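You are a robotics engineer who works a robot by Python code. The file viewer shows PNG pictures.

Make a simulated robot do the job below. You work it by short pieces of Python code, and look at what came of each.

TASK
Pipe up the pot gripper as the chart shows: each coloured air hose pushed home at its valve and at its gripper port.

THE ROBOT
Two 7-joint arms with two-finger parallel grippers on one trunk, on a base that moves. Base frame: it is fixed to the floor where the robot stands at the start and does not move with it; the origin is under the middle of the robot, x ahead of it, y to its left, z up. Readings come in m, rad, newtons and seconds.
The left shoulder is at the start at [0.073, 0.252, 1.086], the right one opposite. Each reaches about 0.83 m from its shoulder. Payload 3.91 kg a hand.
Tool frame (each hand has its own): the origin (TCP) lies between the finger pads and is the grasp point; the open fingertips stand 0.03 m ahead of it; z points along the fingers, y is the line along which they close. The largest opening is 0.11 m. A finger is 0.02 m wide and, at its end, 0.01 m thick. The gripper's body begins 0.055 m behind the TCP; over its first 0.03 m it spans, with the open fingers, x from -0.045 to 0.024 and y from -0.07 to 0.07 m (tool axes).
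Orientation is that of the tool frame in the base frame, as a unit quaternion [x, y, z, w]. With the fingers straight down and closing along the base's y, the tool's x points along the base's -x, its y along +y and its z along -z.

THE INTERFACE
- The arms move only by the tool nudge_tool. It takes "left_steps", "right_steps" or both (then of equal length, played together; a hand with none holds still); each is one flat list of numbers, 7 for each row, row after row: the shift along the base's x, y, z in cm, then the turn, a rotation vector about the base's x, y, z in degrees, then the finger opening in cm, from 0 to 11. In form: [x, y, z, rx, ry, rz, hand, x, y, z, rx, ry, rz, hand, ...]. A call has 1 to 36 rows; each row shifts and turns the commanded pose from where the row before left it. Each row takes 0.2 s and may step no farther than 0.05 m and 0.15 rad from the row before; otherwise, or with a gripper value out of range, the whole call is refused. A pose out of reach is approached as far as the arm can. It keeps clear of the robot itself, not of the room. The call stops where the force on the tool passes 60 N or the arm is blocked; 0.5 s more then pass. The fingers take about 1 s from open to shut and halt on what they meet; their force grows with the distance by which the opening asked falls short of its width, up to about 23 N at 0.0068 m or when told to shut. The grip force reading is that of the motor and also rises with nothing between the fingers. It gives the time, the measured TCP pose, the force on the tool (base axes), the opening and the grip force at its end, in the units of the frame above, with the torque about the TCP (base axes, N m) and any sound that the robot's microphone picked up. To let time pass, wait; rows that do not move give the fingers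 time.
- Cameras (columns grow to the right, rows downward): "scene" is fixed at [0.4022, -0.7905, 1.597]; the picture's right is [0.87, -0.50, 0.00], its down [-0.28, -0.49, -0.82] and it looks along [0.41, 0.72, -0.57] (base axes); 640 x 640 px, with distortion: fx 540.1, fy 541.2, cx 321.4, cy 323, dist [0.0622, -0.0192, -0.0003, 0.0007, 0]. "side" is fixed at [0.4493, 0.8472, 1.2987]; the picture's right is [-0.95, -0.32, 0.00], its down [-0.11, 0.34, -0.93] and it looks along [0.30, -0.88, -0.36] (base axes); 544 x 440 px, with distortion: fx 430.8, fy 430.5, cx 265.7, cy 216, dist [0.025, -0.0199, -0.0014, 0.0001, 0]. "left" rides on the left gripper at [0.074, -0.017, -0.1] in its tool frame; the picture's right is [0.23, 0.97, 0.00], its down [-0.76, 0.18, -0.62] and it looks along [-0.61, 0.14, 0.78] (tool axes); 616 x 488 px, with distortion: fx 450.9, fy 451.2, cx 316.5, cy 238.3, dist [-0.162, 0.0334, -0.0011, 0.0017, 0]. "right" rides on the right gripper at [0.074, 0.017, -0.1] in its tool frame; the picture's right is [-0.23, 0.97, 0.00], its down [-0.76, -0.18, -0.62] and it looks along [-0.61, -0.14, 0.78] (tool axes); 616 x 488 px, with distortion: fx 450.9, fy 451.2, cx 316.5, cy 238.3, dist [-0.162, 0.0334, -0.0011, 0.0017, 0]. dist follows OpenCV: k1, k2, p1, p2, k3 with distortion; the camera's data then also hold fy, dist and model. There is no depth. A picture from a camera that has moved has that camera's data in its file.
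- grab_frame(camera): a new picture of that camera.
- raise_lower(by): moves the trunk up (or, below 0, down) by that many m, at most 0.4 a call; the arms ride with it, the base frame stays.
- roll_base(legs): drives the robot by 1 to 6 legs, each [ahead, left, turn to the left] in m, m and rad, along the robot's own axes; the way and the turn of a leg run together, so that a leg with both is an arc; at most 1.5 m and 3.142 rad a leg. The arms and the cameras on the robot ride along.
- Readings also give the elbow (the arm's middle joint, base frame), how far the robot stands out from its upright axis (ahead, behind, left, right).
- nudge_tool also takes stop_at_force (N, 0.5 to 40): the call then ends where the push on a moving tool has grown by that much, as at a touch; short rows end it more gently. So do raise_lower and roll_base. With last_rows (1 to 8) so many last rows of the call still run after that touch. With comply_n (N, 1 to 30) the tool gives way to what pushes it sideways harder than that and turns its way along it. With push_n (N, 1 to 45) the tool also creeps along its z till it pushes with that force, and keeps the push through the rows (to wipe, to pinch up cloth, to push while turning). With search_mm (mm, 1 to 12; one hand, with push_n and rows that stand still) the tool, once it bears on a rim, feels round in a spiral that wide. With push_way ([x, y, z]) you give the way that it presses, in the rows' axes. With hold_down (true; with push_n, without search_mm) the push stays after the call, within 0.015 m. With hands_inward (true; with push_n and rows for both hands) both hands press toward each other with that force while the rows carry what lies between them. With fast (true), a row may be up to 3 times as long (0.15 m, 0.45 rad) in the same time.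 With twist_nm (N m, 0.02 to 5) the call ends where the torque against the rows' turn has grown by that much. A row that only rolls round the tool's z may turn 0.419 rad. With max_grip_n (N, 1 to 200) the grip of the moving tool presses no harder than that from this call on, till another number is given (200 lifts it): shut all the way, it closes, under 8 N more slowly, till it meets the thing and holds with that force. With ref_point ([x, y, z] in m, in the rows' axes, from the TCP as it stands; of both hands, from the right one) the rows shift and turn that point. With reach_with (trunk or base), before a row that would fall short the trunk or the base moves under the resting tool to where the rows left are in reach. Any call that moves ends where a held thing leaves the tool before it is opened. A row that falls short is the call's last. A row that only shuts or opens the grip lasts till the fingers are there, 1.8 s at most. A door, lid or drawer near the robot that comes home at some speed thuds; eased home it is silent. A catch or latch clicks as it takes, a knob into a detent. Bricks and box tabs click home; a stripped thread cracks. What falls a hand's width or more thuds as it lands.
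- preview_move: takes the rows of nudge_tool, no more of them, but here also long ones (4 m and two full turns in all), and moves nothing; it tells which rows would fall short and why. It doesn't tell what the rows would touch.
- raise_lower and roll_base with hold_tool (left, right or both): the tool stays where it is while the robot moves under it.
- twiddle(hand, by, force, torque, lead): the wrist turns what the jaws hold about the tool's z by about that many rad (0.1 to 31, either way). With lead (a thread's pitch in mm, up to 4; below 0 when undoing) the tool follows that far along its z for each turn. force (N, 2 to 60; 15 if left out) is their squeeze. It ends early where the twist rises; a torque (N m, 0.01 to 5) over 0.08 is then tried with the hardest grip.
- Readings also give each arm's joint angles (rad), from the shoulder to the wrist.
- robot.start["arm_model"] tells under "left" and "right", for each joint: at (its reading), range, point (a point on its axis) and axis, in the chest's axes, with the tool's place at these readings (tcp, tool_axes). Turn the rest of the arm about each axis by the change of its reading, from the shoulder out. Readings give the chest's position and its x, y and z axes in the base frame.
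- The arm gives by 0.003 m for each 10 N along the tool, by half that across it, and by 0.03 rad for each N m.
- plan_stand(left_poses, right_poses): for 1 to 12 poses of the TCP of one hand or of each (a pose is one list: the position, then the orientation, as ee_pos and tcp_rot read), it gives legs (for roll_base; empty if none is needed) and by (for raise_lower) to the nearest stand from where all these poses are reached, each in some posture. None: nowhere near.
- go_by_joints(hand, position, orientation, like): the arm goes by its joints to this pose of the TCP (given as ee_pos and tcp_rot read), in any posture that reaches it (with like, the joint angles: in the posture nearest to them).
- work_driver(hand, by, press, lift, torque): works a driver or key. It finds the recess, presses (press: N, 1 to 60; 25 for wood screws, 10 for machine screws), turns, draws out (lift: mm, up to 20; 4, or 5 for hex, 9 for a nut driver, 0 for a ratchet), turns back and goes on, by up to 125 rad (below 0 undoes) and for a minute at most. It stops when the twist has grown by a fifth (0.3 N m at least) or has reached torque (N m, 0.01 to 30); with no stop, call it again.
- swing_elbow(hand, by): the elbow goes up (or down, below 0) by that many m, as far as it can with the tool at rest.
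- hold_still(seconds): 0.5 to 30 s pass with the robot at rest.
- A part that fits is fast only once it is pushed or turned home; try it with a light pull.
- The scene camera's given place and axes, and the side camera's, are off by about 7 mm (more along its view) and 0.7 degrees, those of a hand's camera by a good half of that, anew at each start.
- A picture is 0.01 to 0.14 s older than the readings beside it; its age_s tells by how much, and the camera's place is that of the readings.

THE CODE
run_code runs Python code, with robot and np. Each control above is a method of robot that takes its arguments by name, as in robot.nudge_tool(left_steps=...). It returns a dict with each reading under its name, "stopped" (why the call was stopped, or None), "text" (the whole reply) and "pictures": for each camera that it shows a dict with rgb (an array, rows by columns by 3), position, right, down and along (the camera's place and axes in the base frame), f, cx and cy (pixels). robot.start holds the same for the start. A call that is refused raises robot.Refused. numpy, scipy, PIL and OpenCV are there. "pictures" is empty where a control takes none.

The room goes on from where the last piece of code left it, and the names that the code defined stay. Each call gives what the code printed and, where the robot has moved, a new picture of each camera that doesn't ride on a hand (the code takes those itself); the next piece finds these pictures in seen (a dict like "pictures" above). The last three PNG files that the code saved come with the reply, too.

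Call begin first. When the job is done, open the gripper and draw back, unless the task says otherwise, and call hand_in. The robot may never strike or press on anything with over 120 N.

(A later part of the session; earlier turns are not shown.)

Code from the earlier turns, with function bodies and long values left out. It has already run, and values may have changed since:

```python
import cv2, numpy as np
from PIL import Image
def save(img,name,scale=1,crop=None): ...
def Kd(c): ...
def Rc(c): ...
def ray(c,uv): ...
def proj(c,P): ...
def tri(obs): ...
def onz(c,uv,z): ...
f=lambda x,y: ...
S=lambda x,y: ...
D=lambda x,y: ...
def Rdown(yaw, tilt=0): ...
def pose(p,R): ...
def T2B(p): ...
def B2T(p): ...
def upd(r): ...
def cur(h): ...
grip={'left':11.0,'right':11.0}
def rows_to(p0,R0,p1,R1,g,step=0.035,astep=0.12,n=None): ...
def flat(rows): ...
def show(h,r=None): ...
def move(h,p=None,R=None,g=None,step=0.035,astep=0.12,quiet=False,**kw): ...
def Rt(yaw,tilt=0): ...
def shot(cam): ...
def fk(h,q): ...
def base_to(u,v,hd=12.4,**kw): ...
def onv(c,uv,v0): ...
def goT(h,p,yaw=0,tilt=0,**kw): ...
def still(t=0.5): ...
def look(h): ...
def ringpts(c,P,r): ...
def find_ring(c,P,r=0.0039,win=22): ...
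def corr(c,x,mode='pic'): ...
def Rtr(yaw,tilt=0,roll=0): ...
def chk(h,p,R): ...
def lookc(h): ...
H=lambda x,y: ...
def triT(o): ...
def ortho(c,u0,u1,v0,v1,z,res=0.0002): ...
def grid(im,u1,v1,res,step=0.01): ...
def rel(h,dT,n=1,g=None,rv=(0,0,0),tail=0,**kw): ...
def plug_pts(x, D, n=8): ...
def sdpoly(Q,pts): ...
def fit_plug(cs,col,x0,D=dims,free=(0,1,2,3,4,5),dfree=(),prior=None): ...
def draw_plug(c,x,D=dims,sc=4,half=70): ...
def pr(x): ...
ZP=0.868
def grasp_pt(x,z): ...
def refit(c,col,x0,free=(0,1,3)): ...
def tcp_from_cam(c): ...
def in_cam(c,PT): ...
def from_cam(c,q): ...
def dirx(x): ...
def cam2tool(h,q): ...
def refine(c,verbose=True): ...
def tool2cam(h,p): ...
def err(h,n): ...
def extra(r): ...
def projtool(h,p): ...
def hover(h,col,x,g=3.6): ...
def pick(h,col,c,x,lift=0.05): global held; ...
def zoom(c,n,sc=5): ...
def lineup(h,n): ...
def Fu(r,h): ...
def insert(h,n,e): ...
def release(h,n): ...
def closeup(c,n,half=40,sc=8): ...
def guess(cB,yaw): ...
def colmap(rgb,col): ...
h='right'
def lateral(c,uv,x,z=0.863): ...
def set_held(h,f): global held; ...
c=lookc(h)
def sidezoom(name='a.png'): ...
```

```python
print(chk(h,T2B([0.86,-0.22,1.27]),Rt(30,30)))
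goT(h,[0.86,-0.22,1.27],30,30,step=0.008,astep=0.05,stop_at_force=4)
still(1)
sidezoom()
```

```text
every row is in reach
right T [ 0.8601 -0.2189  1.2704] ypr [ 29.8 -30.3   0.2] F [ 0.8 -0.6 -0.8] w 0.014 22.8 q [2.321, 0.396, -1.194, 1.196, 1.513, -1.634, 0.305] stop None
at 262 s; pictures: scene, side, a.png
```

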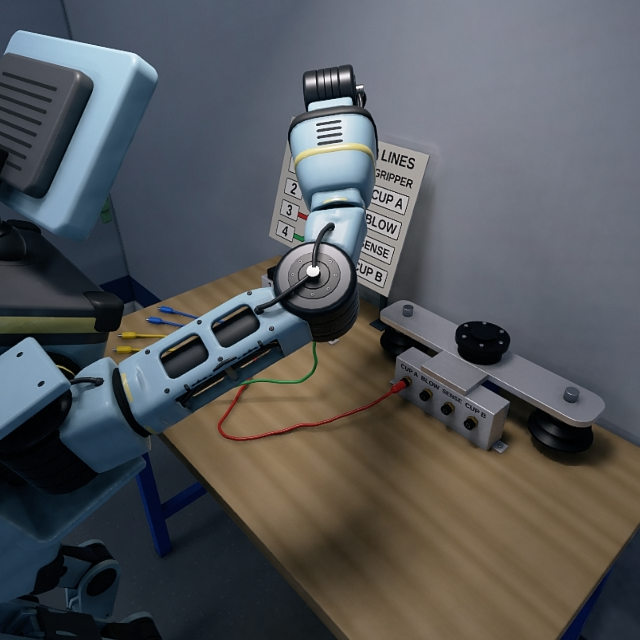

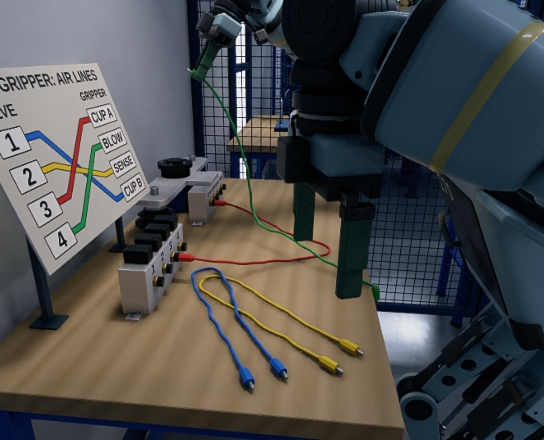

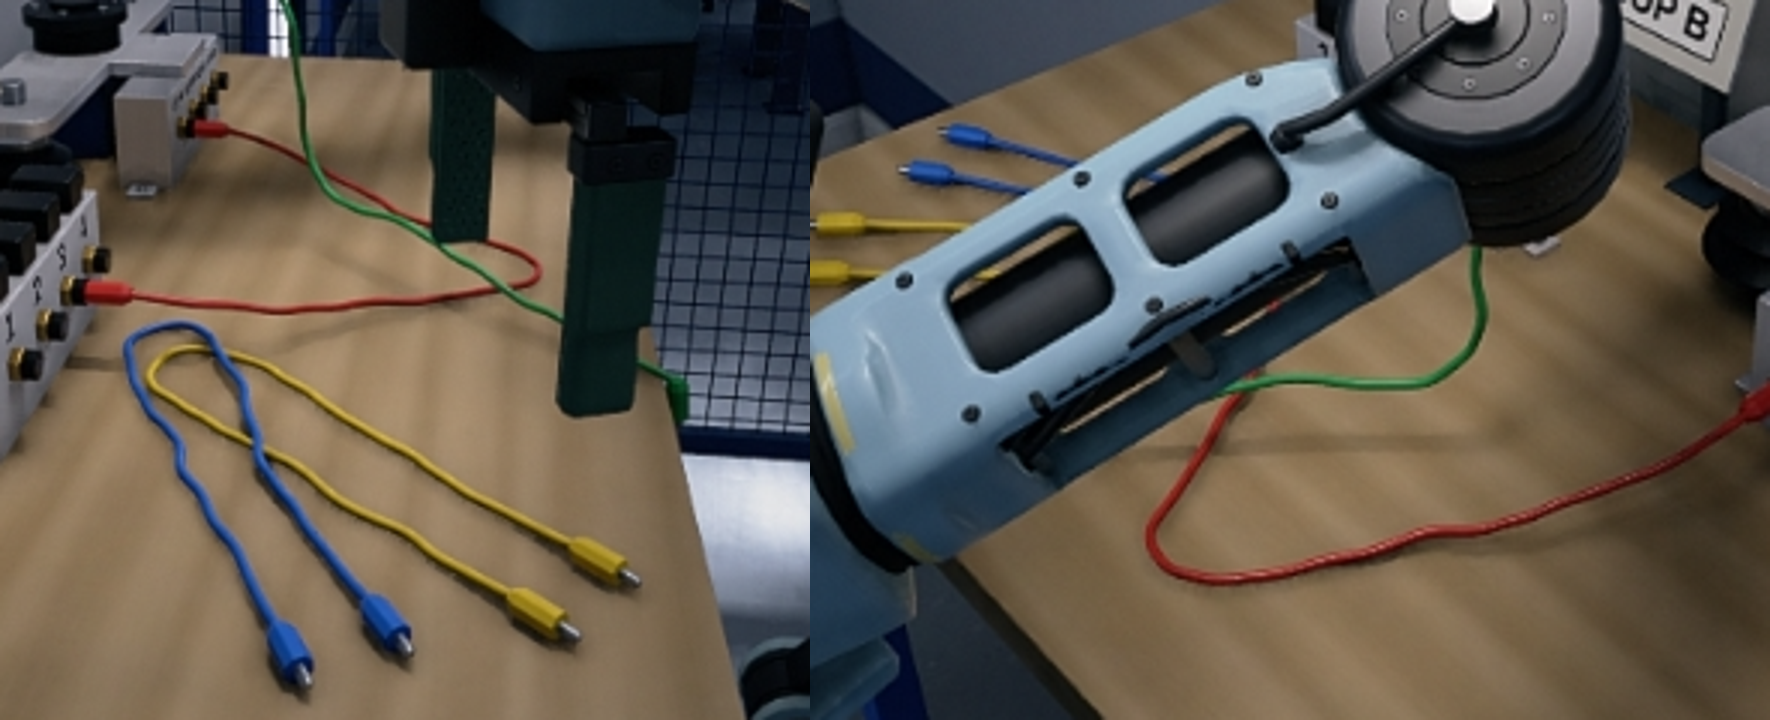

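```python
print(chk(h,T2B([0.93,-0.22,1.36]),Rt(20,50)))
goT(h,[0.93,-0.22,1.36],20,50,step=0.008,astep=0.05,stop_at_force=4)
still(1)
sidezoom()
```

```text
every row is in reach
right T [ 0.9305 -0.2183  1.3597] ypr [ 20.5 -49.9  -0.5] F [-0.5 -0.2 -0.5] w 0.014 23.0 q [2.431, 0.274, -1.197, 0.902, 1.337, -1.372, 0.297] stop None
at 268 s; pictures: scene, side, a.png
```

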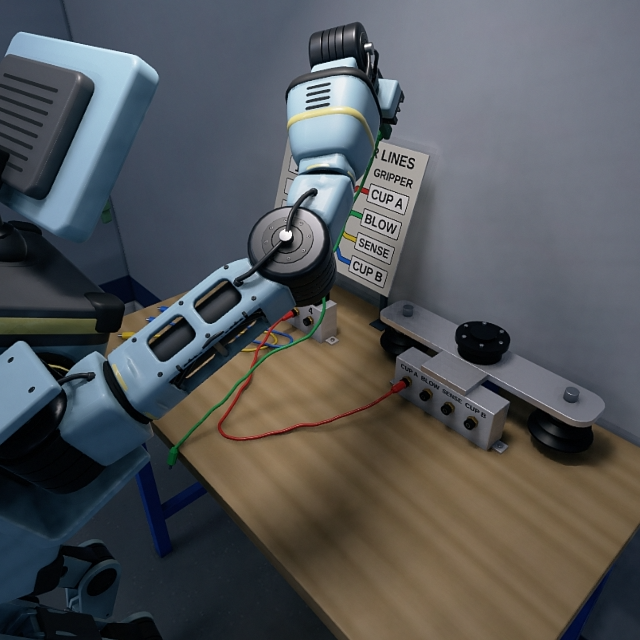

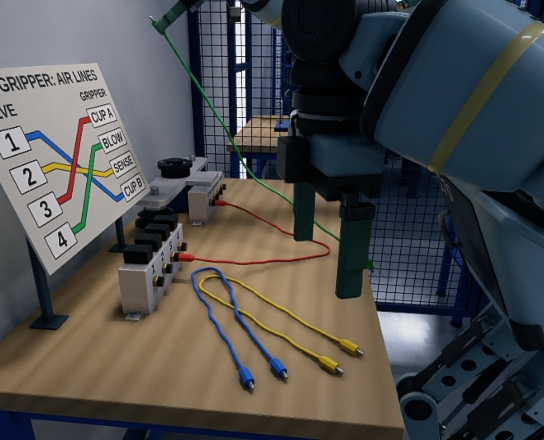

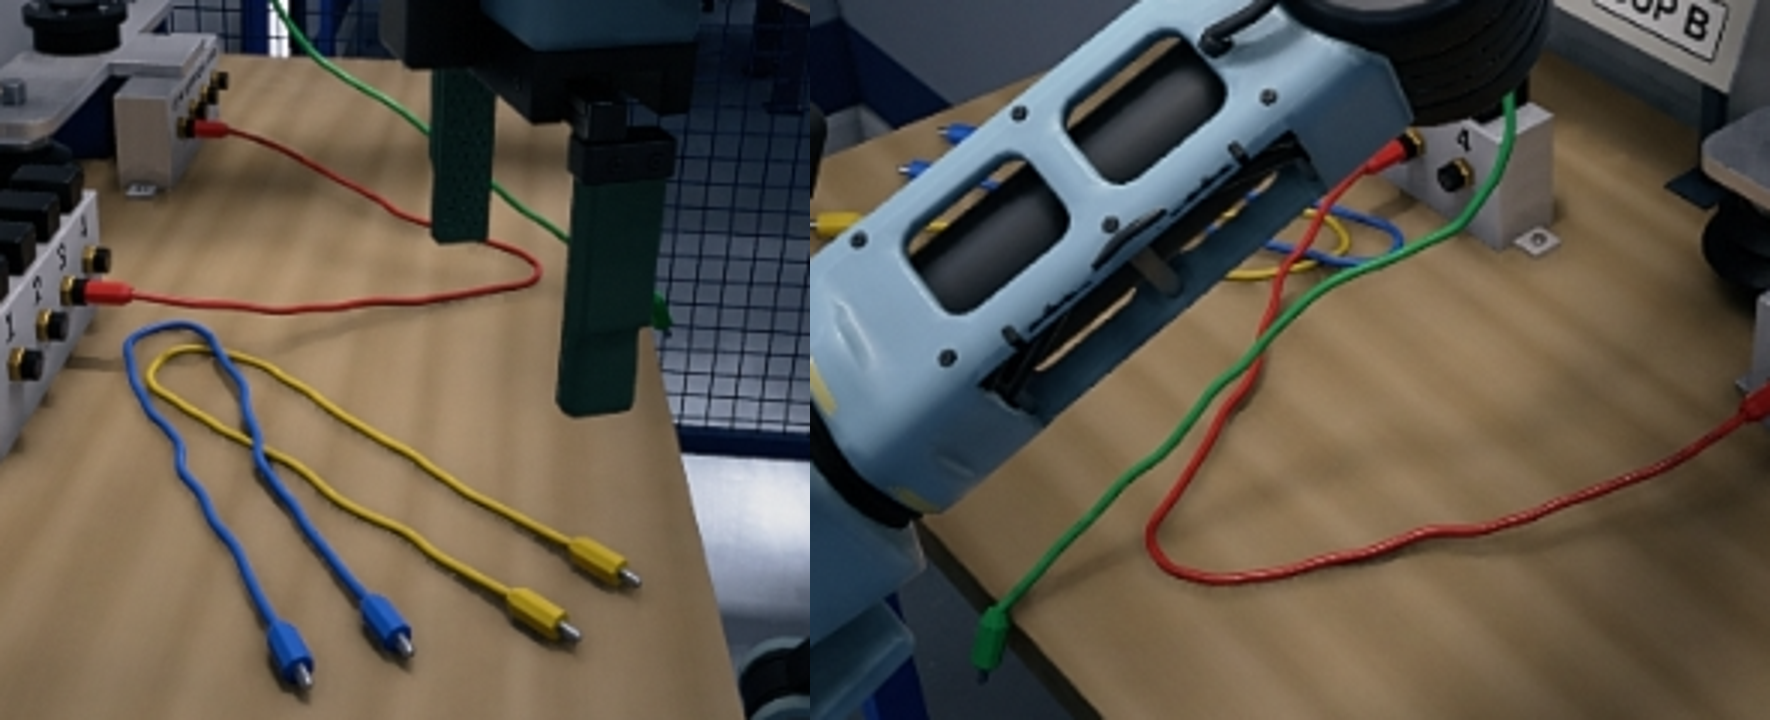

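```python
print('red apex',B2T(onz(seen['scene'],(219,428),0.857)),'plug',triT([(seen['scene'],(173,457)),(seen['side'],(370,264))]))
print(chk(h,T2B([0.94,-0.20,1.41]),Rt(20,58)))
goT(h,[0.94,-0.20,1.41],20,58,step=0.004,astep=0.03,stop_at_force=4)
still(1.5)
sidezoom()
```

```text
red apex [ 0.5671 -0.1905  0.857 ] plug (array([ 0.4757, -0.1778,  0.8375]), [0.0005, 0.0005])
every row is in reach
right T [ 0.9405 -0.1991  1.4086] ypr [ 19.6 -58.2  -0. ] F [ 0.1  0.6 -0.3] w 0.014 23.1 q [2.482, 0.192, -1.164, 0.777, 1.281, -1.267, 0.276] stop None
at 273 s; pictures: scene, side, a.png
```

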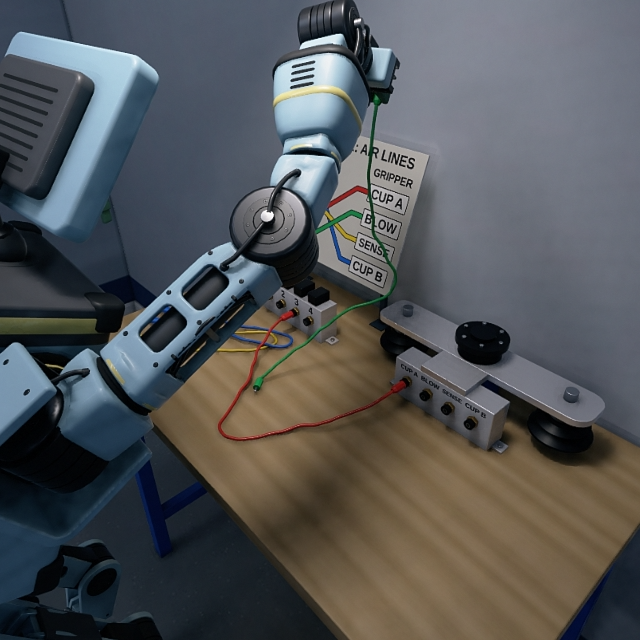

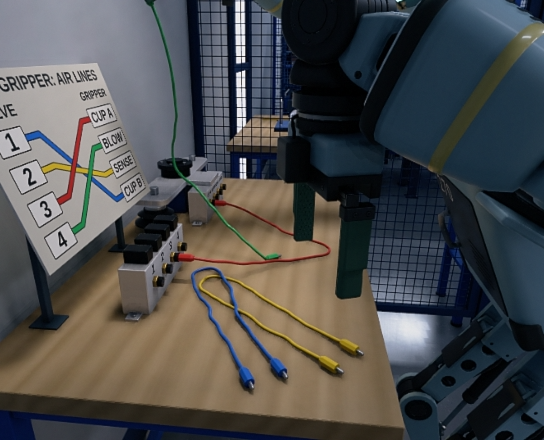

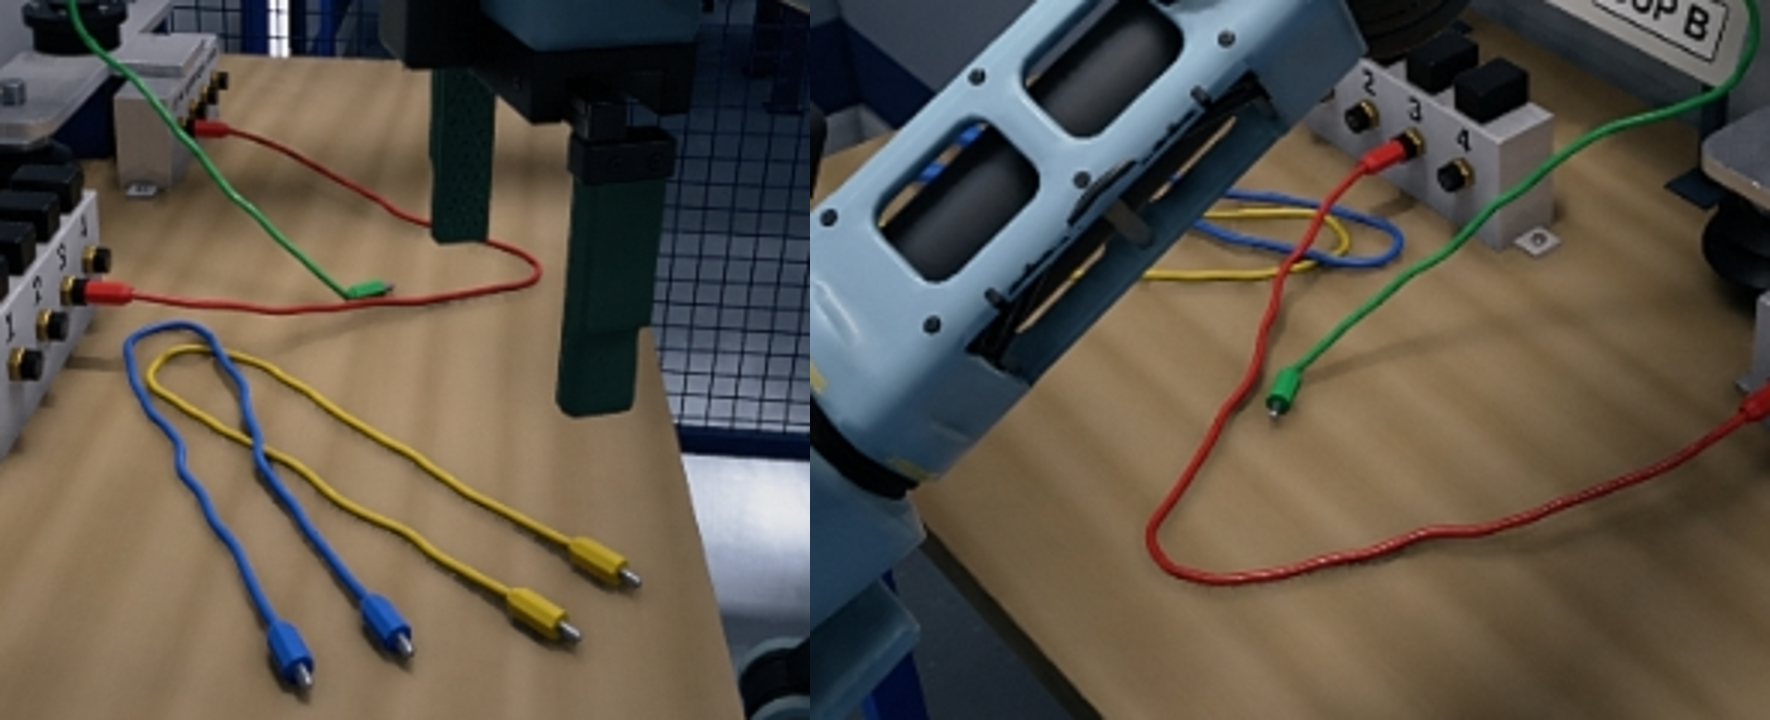

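```python
print('N',triT([(seen['scene'],(258,384)),(seen['side'],(272,257))]))
for p,yaw,tilt in(([0.85,-0.46,1.38],0,45),([0.76,-0.64,1.26],-10,30)):
    t=chk(h,T2B(p),Rt(yaw,tilt));print(t)
    if not t.startswith('every'):break
    goT(h,p,yaw,tilt,step=0.012,astep=0.05)
still(1.5)
sidezoom()
```

```text
N (array([ 0.6972, -0.1413,  0.8602]), [0.003, 0.003])
every row is in reach
right T [ 0.8495 -0.4603  1.3813] ypr [  0.2 -44.9  -0.1] F [ 0.7 -0.4 -0.3] w 0.014 22.7 q [2.505, 0.737, -1.196, 1.171, 1.314, -1.651, 0.379] stop None
every row is in reach
right T [ 0.7615 -0.6384  1.2588] ypr [-10.2 -30.    0.4] F [ 0.5  0.6 -0.1] w 0.014 23.0 q [2.365, 1.169, -1.222, 1.346, 1.388, -1.772, 0.291] stop None
at 284 s; pictures: scene, side, a.png
```

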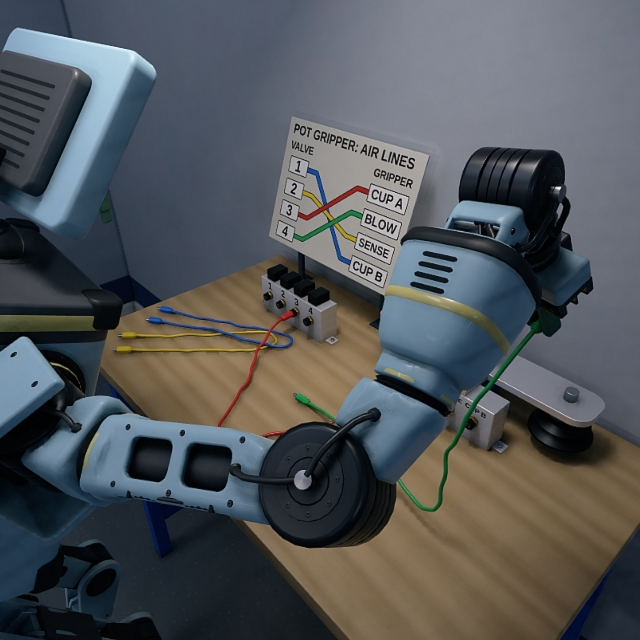

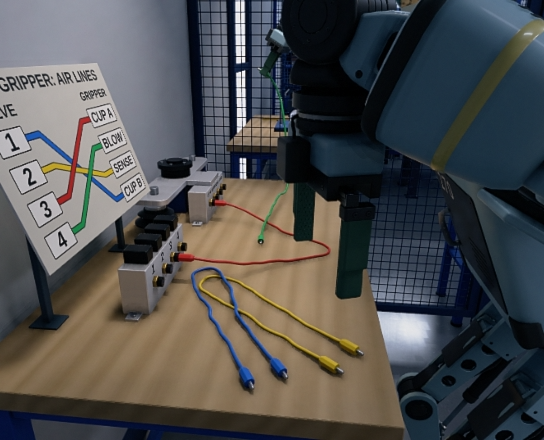

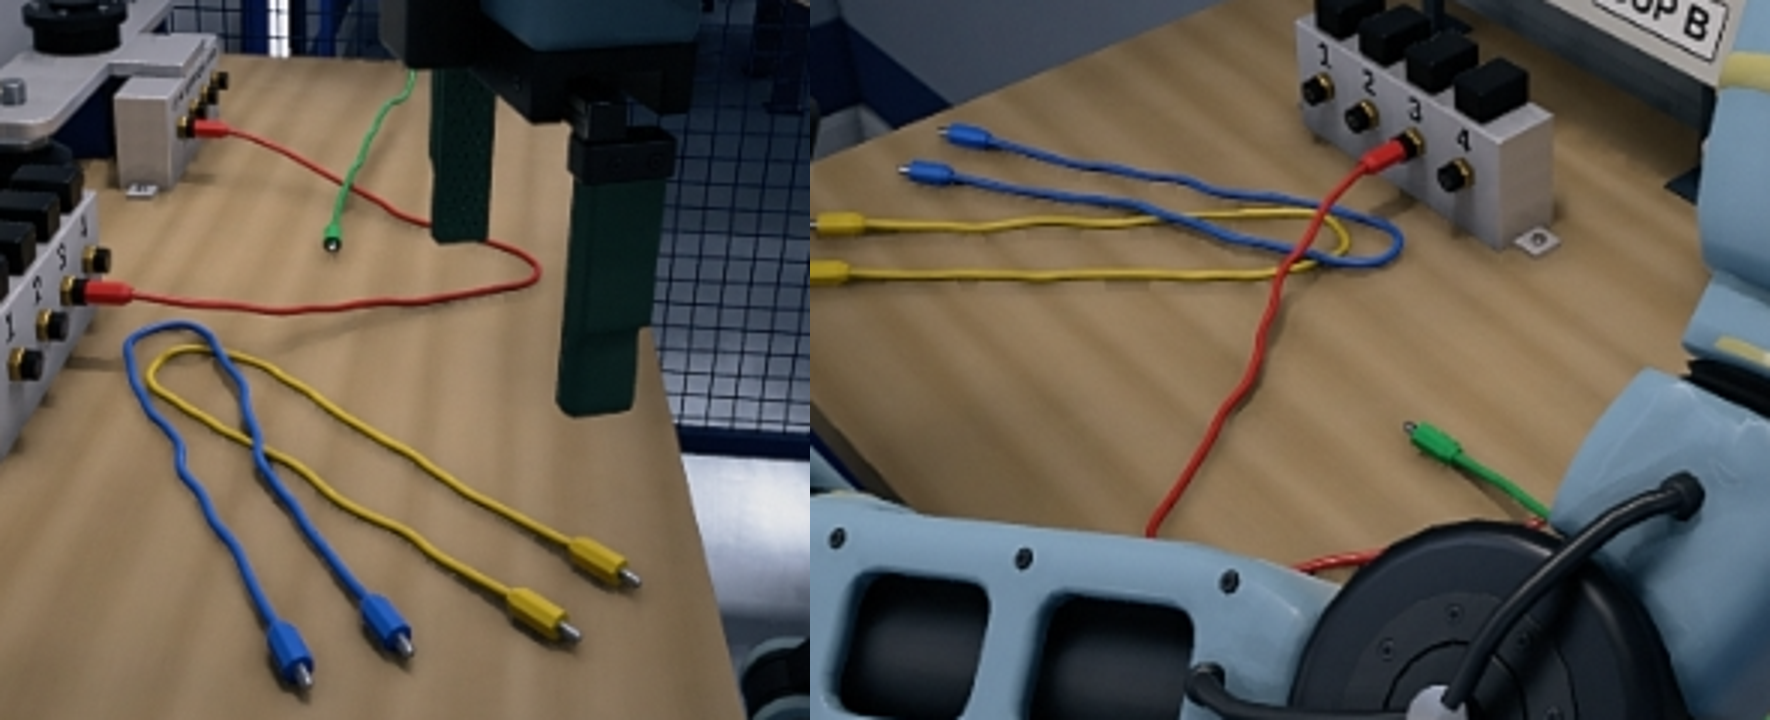

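```python
goT(h,[0.80,-0.54,1.14],0,10,step=0.012,astep=0.05)
r=upd(robot.raise_lower(by=-0.06));show(h);show('left')
goT(h,[0.80,-0.44,0.97],0,0,step=0.012,astep=0.05)
c=lookc(h);save(c['rgb'],'h.png',1.5)
sidezoom()
```

```text
right T [ 0.8002 -0.5414  1.1389] ypr [-0.1 -9.9  0.1] F [-0.7 -0.2  0.3] w 0.014 23.4 q [2.18, 0.988, -1.286, 1.323, 1.499, -1.841, 0.318] stop None
right T [ 0.802  -0.5397  1.0799] ypr [  0.  -10.3   0. ] F [ 0.4  0.1 -0.5] w 0.014 22.9 q [2.044, 0.953, -0.897, 1.381, 1.328, -2.009, 0.319] stop None
left T [0.6054 0.3537 1.078 ] ypr [20.1  0.  -0.1] F [ 1.4 -0.  -0.1] w 0.1097 0.1 q [2.791, 1.466, -1.726, 2.011, -1.258, 2.012, -2.171] stop None
right T [ 0.7981 -0.44    0.9691] ypr [0.1 0.2 0.1] F [ 0.9 -0.2 -0.3] w 0.014 22.4 q [2.014, 0.885, -1.244, 1.513, 1.503, -1.831, 0.602] stop None
at 293 s; pictures: scene, side, h.png, a.png
```

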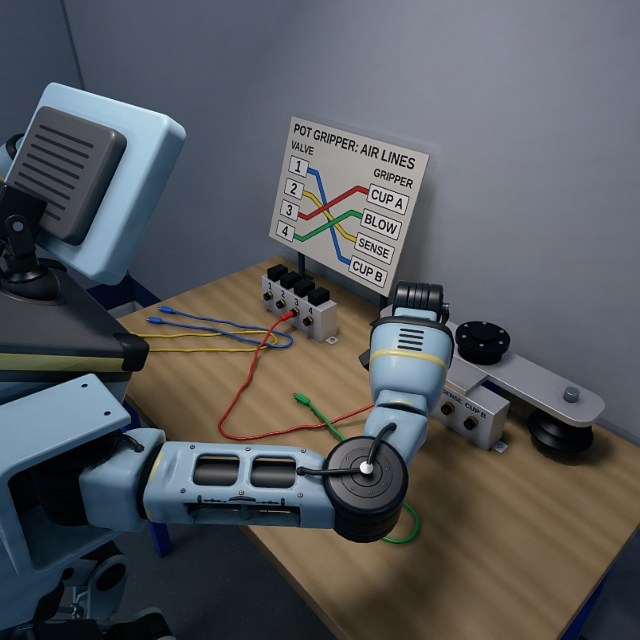

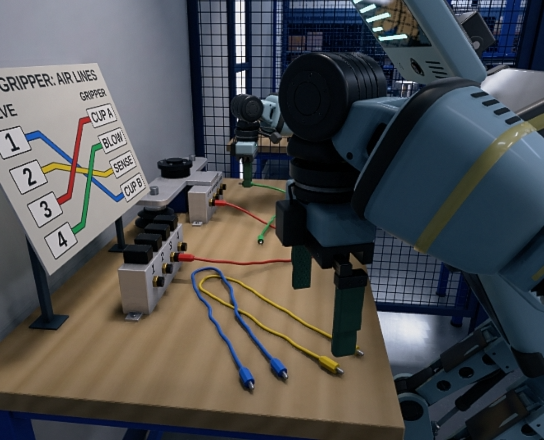

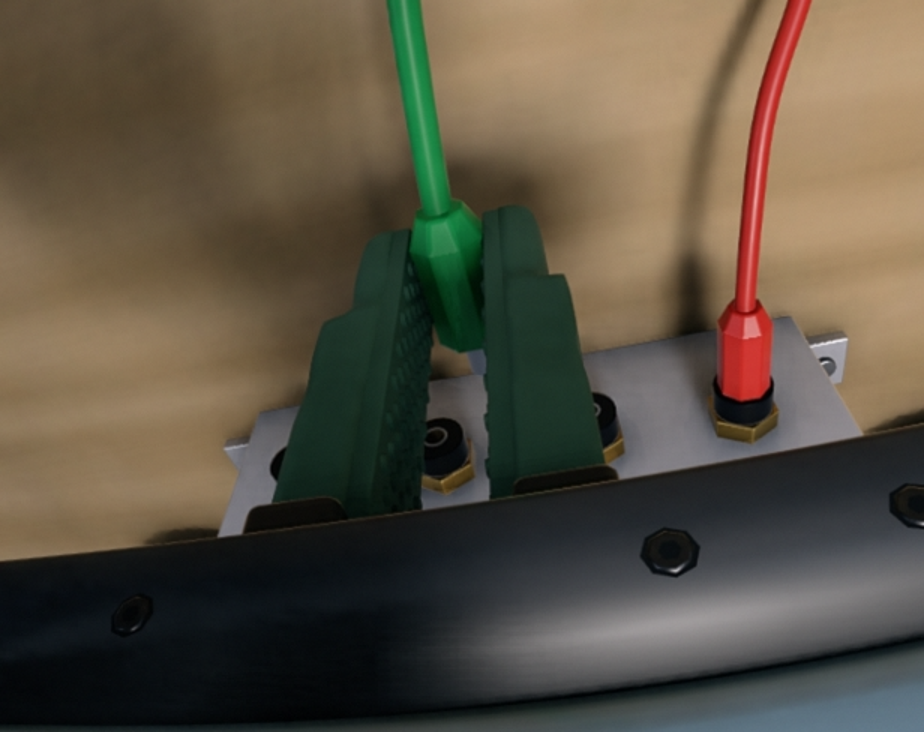

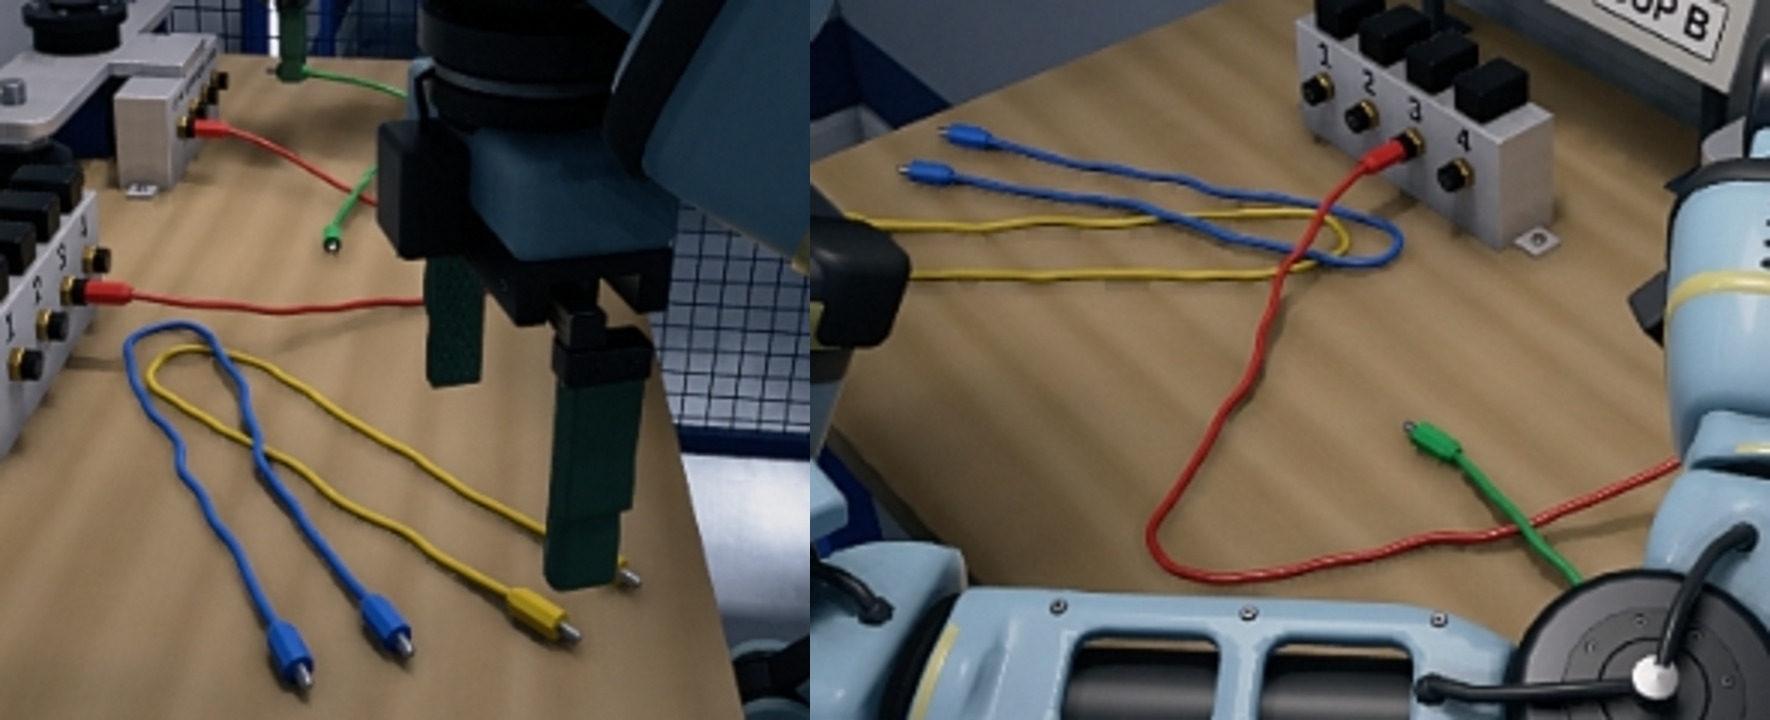

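```python
c,e=lineup(h,'BLOW')
```

```text
right T [ 0.8244 -0.4204  0.9327] ypr [ 0.1 -0.2 -0.4] F [ 0.7 -0.1  0.1] w 0.014 22.9 q [1.965, 0.799, -1.267, 1.426, 1.442, -1.763, 0.59] stop None
rings ['B'] shift mm [0.38 0.02 0.17]
to port mm [29.5  1.6 -0. ]
right T [ 0.8487 -0.4187  0.933 ] ypr [ 0.1 -0.2 -0.4] F [-0.2  0.2 -0.3] w 0.014 22.9 q [1.981, 0.724, -1.271, 1.286, 1.415, -1.759, 0.524] stop None
rings ['B'] shift mm [ 0.03  0.99 -0.11]
to port mm [3.4 0.7 0.8]
at 296 s; pictures: scene, side, a.png, h.png
```

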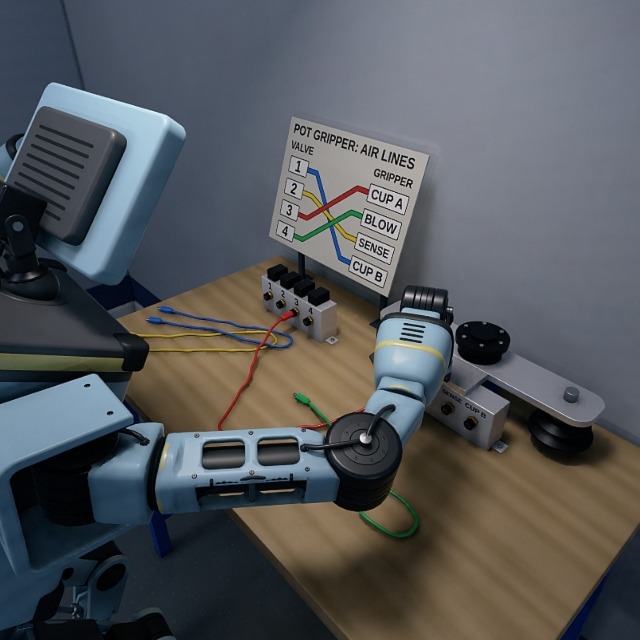

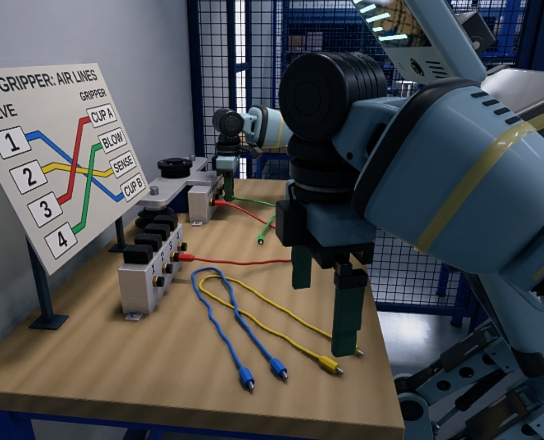

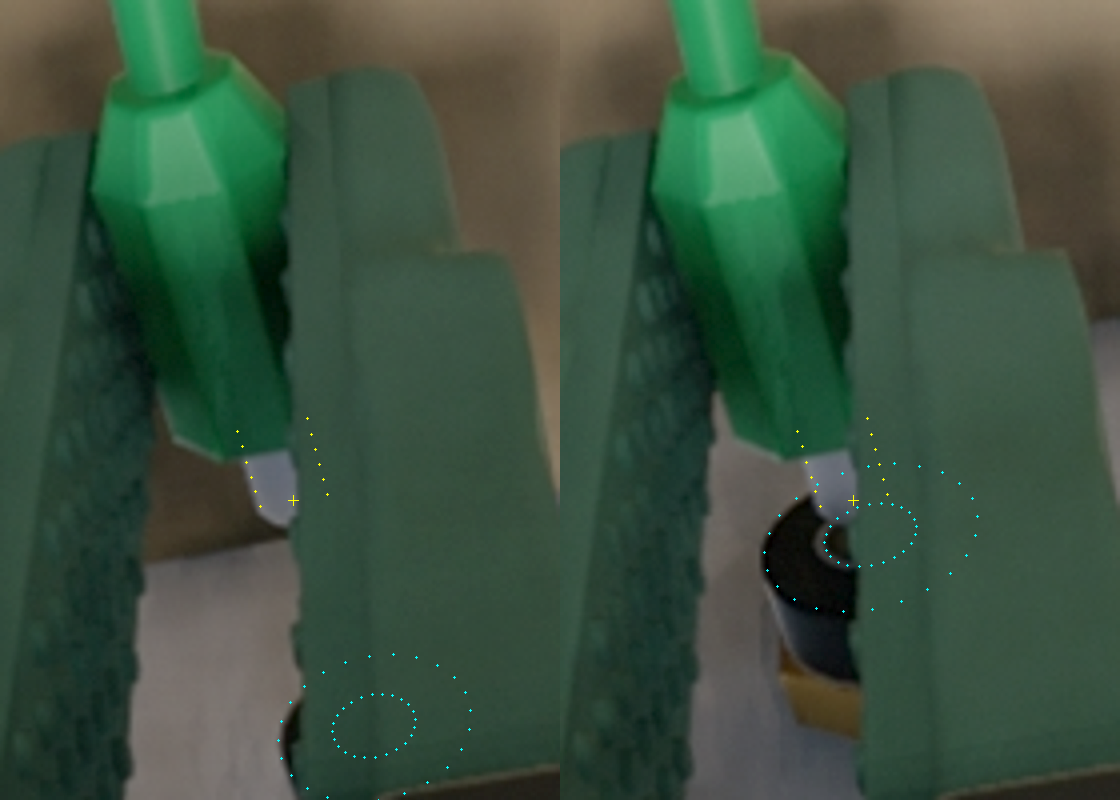

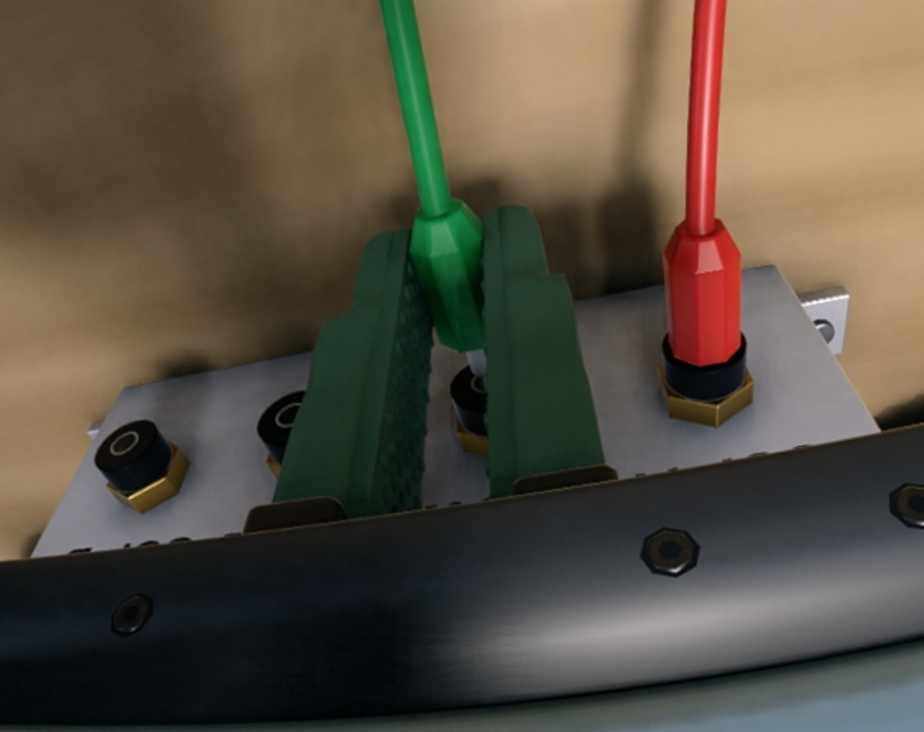

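```python
def insert(h,n,e):
    snap=False;log=[]
    def rq(d,nn=2,tail=3,**kw):
        rows=[list(T2B(d)*100/nn)+[0,0,0,grip[h]] for _ in range(nn)]+[[0]*6+[grip[h]]]*tail
        r=upd(robot.nudge_tool(**{h+'_steps':flat(rows)},**kw))
        print('  d%+.1f u %.4f F'%(d[0]*1000,B2T(cur(h)[0])[0]),np.round(Fu(r,h),1),[l[:40] for l in extra(r)]);return r
    rq([0,e[1],e[2]],1,0)
    r=rq([0.012,0,0],16,0,stop_at_force=4)
    c,e=err(h,n);ims=[zoom(c,n,3)]
    if e[0]>-0.002:
        print('NOT IN HOLE');save(ims[0],'a.png');return False
    for i in range(12):
        r=rq([0.0015,0,0]);ex=extra(r)
        if any('snap' in l for l in ex): snap=True;break
        if r['stopped'] or Fu(r,h)[0]<-22: break
    if not snap:
        c,e=err(h,n);ims.append(zoom(c,n,3))
        print('NO SNAP');save(np.hstack(ims),'a.png');return False
    for i in range(4):
        r=rq([0.0012,0,0])
        if Fu(r,h)[0]<-14.5: break
    c,e=err(h,n);ims.append(zoom(c,n,3))
    for i in range(12):
        F=Fu(r,h)[0]
        r=rq([-0.002 if F<-5 else -0.001,0,0])
        if Fu(r,h)[0]>3.5: break
    c,e2=err(h,n);ims.append(zoom(c,n,3))
    save(np.hstack(ims),'a.png')
    ok=e2[0]<-0.0103 and Fu(r,h)[0]>3.5
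    r=rq([0.002,0,0],2,2)
    print('held in pull:',ok)
    return ok
ok=insert(h,'BLOW',np.array([0,0.0004,0.0003]))
if ok: release(h,'BLOW')
```

```text
d+0.0 u 0.8484 F [ 0.3  0.6 -0.1] []
  d+12.0 u 0.8557 F [-0.2 -0.6 -0.8] ['stopped in row 13 (right hand): the forc']
rings ['SENSE', 'B'] shift mm [ 0.73 -0.9  -0.26]
to port mm [-3.4  0.3  0.5]
  d+1.5 u 0.8557 F [-3.7 -0.4 -0.1] []
  d+1.5 u 0.8573 F [-1.6 -1.2 -1.6] []
  d+1.5 u 0.8585 F [-5.7 -0.4 -0.2] []
  d+1.5 u 0.8580 F [-7.2 -2.2  0.6] []
  d+1.5 u 0.8585 F [-8.6 -1.4  0.9] []
  d+1.5 u 0.8603 F [-11.5  -1.8   0.3] []
  d+1.5 u 0.8616 F [-8.6 -2.7  0.4] []
  d+1.5 u 0.8638 F [-9.  -2.9  0.5] ['heard: snap']
  d+1.2 u 0.8642 F [-11.4  -3.5   1.1] []
  d+1.2 u 0.8643 F [-15.   -2.9   0.9] []
rings ['SENSE', 'B'] shift mm [ 0.04  0.14 -0.28]
to port mm [-11.3  -0.2   0.3]
  d-2.0 u 0.8643 F [-10.9  -2.8   0.9] []
  d-2.0 u 0.8641 F [-2.3 -3.7 -0.1] []
  d-1.0 u 0.8641 F [-3.3 -3.8  1.1] []
  d-1.0 u 0.8640 F [-0.  -3.  -0.1] []
  d-1.0 u 0.8639 F [ 3.1 -3.  -1.2] []
  d-1.0 u 0.8637 F [ 7.1 -3.3 -1.7] []
rings ['SENSE', 'B'] shift mm [ 0.28 -0.57  0.08]
to port mm [-11.   -0.4  -0.3]
  d+2.0 u 0.8639 F [ 0.1 -3.4 -1.2] []
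held in pull: True
right T [ 0.8654 -0.4174  0.9352] ypr [ 0.3 -0.2 -0.3] F [-1.1 -0.7 -0.3] w 0.0298 0.1 q [1.99, 0.675, -1.265, 1.197, 1.398, -1.758, 0.48] stop None
[]
right T [ 0.8623 -0.4165  0.9938] ypr [ 0.3 -0.2 -0.3] F [ 0.6 -0.9 -0.2] w 0.0298 0.0 q [2.08, 0.653, -1.227, 1.162, 1.417, -1.868, 0.471] stop None
[]
at 322 s; pictures: scene, side, a.png
```

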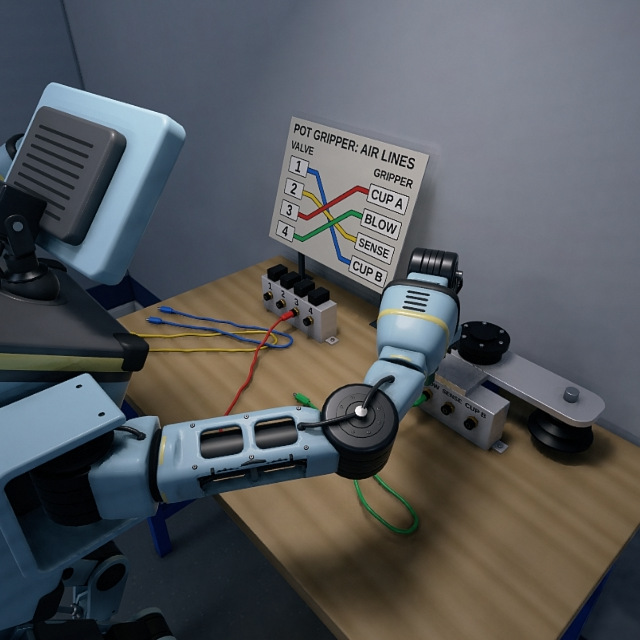

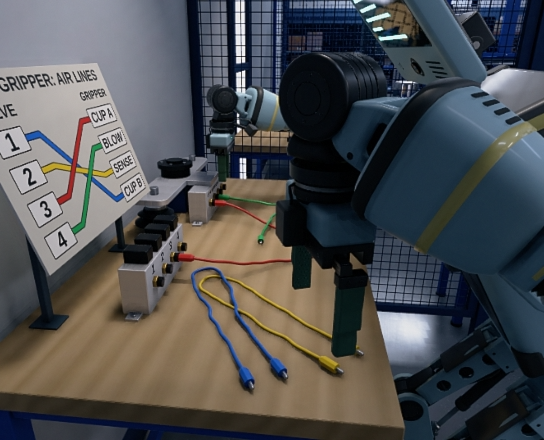

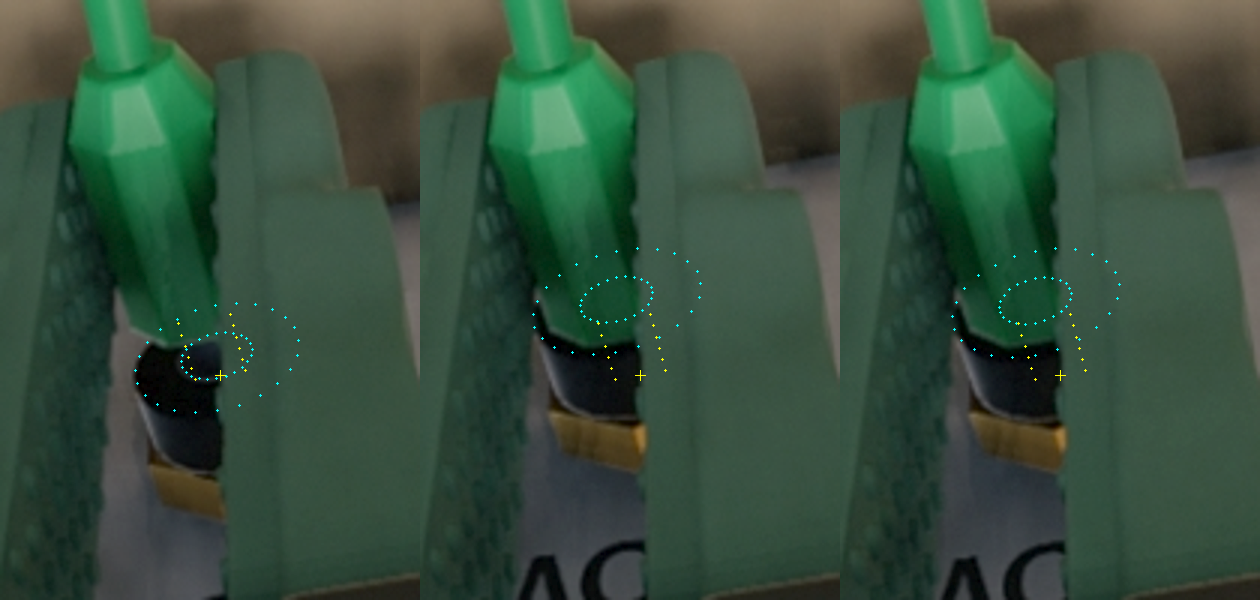

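```python
goT('right',[0.64,-0.52,1.06],20)
goT('left',[0.66,0.2,1.05],60)
r=base_to(0.235,-0.19)
h='left'
pN,_=triT([(seen['scene'],(301,399)),(seen['side'],(261,239))]);print(pN)
print(chk(h,T2B([0.73,-0.24,0.89]),Rt(90)))
goT(h,[0.73,-0.24,1.0],90,g=3.6)
c=lookc(h)
save(grid(ortho(c,0.63,0.83,-0.32,-0.12,ZP,0.00025),0.83,-0.12,0.00025,0.02),'a.png');save(c['rgb'],'h.png',1.5)
```

```text
right T [ 0.6386 -0.5208  1.0594] ypr [19.8  0.1  0. ] F [-0.2  0.2 -0.3] w 0.0298 0.2 q [2.162, 1.353, -1.159, 1.951, 1.778, -2.007, 0.298] stop None
left T [0.6613 0.1992 1.0499] ypr [60.  0.  0.] F [ 0.5  0.2 -0.1] w 0.1097 0.1 q [2.583, 1.073, -1.682, 2.056, -1.218, 1.742, -1.086] stop None
base T [ 0.2297 -0.1868  0.    ] 11.86022635920804 None
[ 0.7334 -0.2357  0.8609]
every row is in reach
left T [ 0.7316 -0.2405  0.9996] ypr [90.2 -0.2 -0. ] F [-0.2  0.5  0.6] w 0.0363 0.0 q [2.436, 0.059, -1.731, 1.391, -1.211, 1.503, -0.271] stop None
at 331 s; pictures: scene, side, a.png, h.png
```

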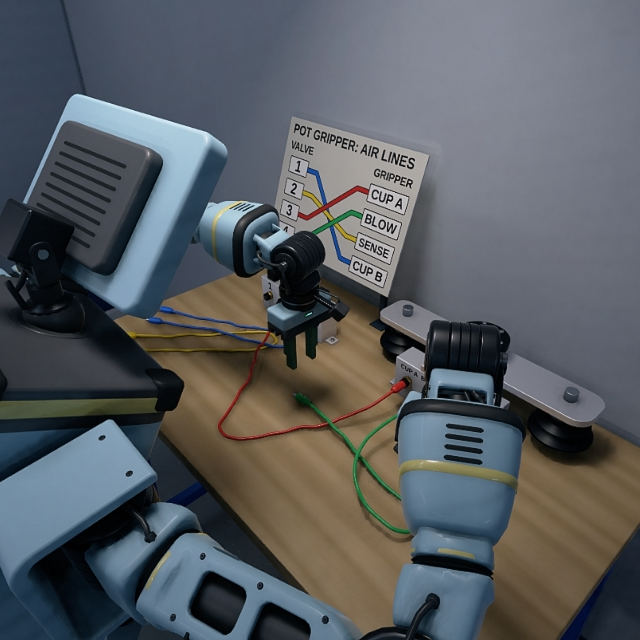

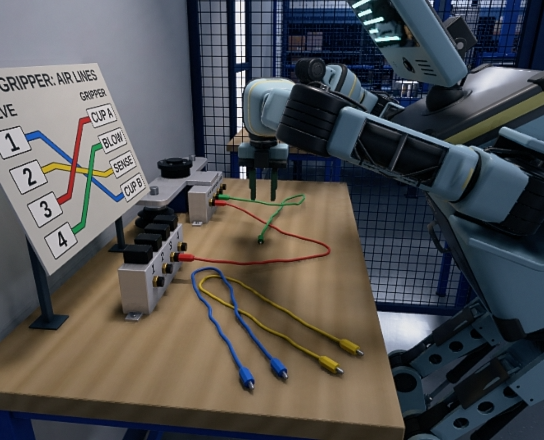

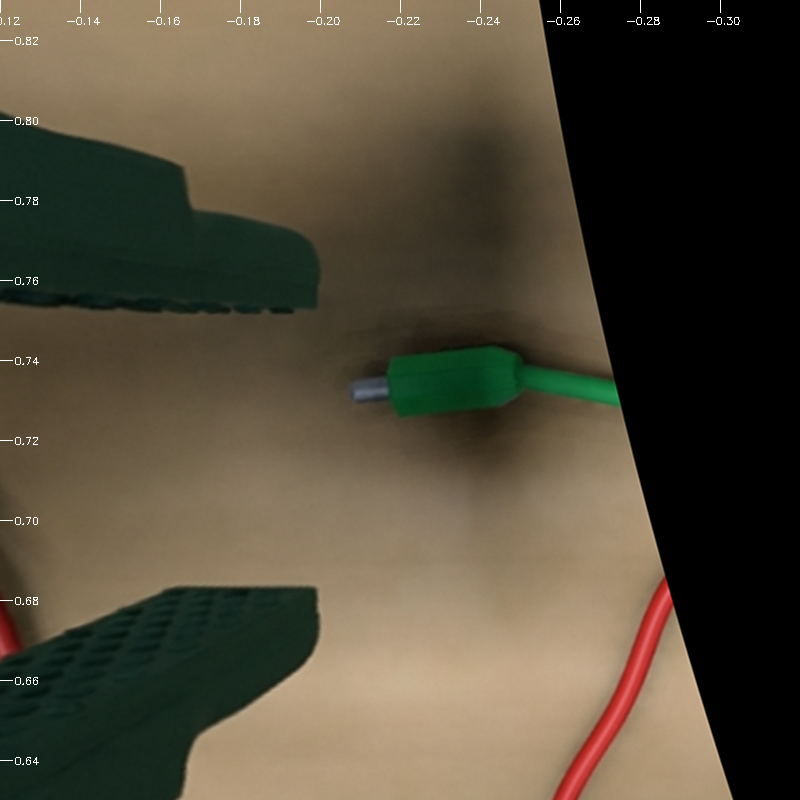

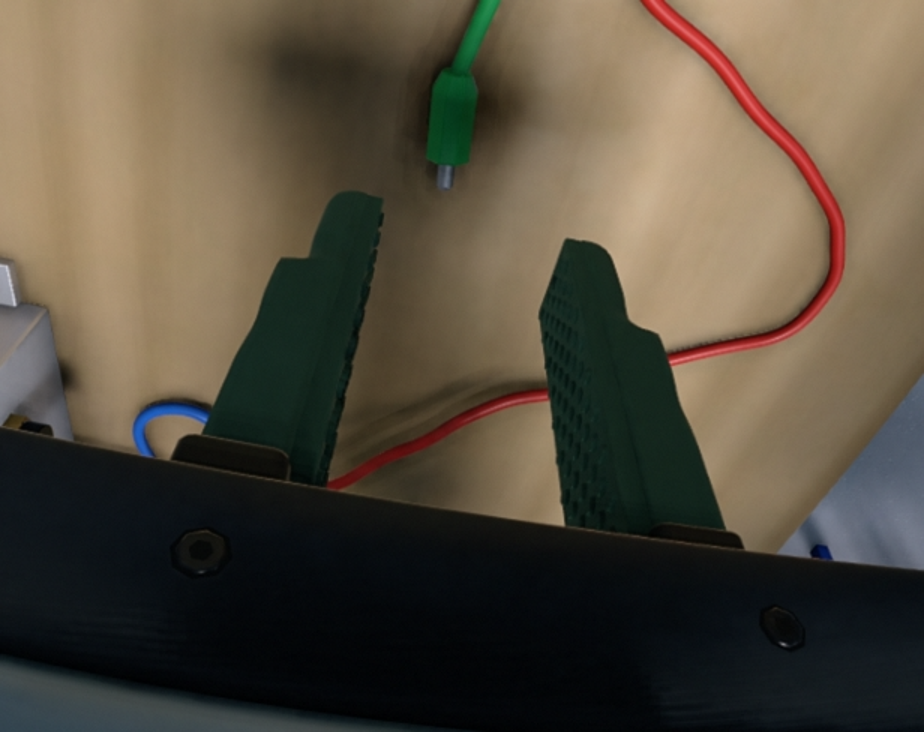

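```python
c,x=hover(h,'green',np.r_[0.7335,-0.2205,ZP,np.radians(96),0,0],g=3.2)
```

```text
left T [ 0.736  -0.2335  0.95  ] ypr [95.8 -0.2 -0. ] F [ 0.  -0.7 -0.4] w 0.0322 0.1 q [2.37, 0.073, -1.789, 1.422, -1.271, 1.424, -0.164] stop None
[ 0.7329 -0.2205  0.868  95.1     0.      0.    ] 0.22153738923329322
left T [ 0.7337 -0.2366  0.9129] ypr [95.   0.   0.3] F [-0.2  1.3  0.2] w 0.0322 0.1 q [2.314, 0.068, -1.827, 1.44, -1.316, 1.365, -0.157] stop None
[ 0.7331 -0.2197  0.868  95.2     0.      0.    ] 0.2522474477691741
at 333 s; pictures: scene, side, a.png, h.png
```

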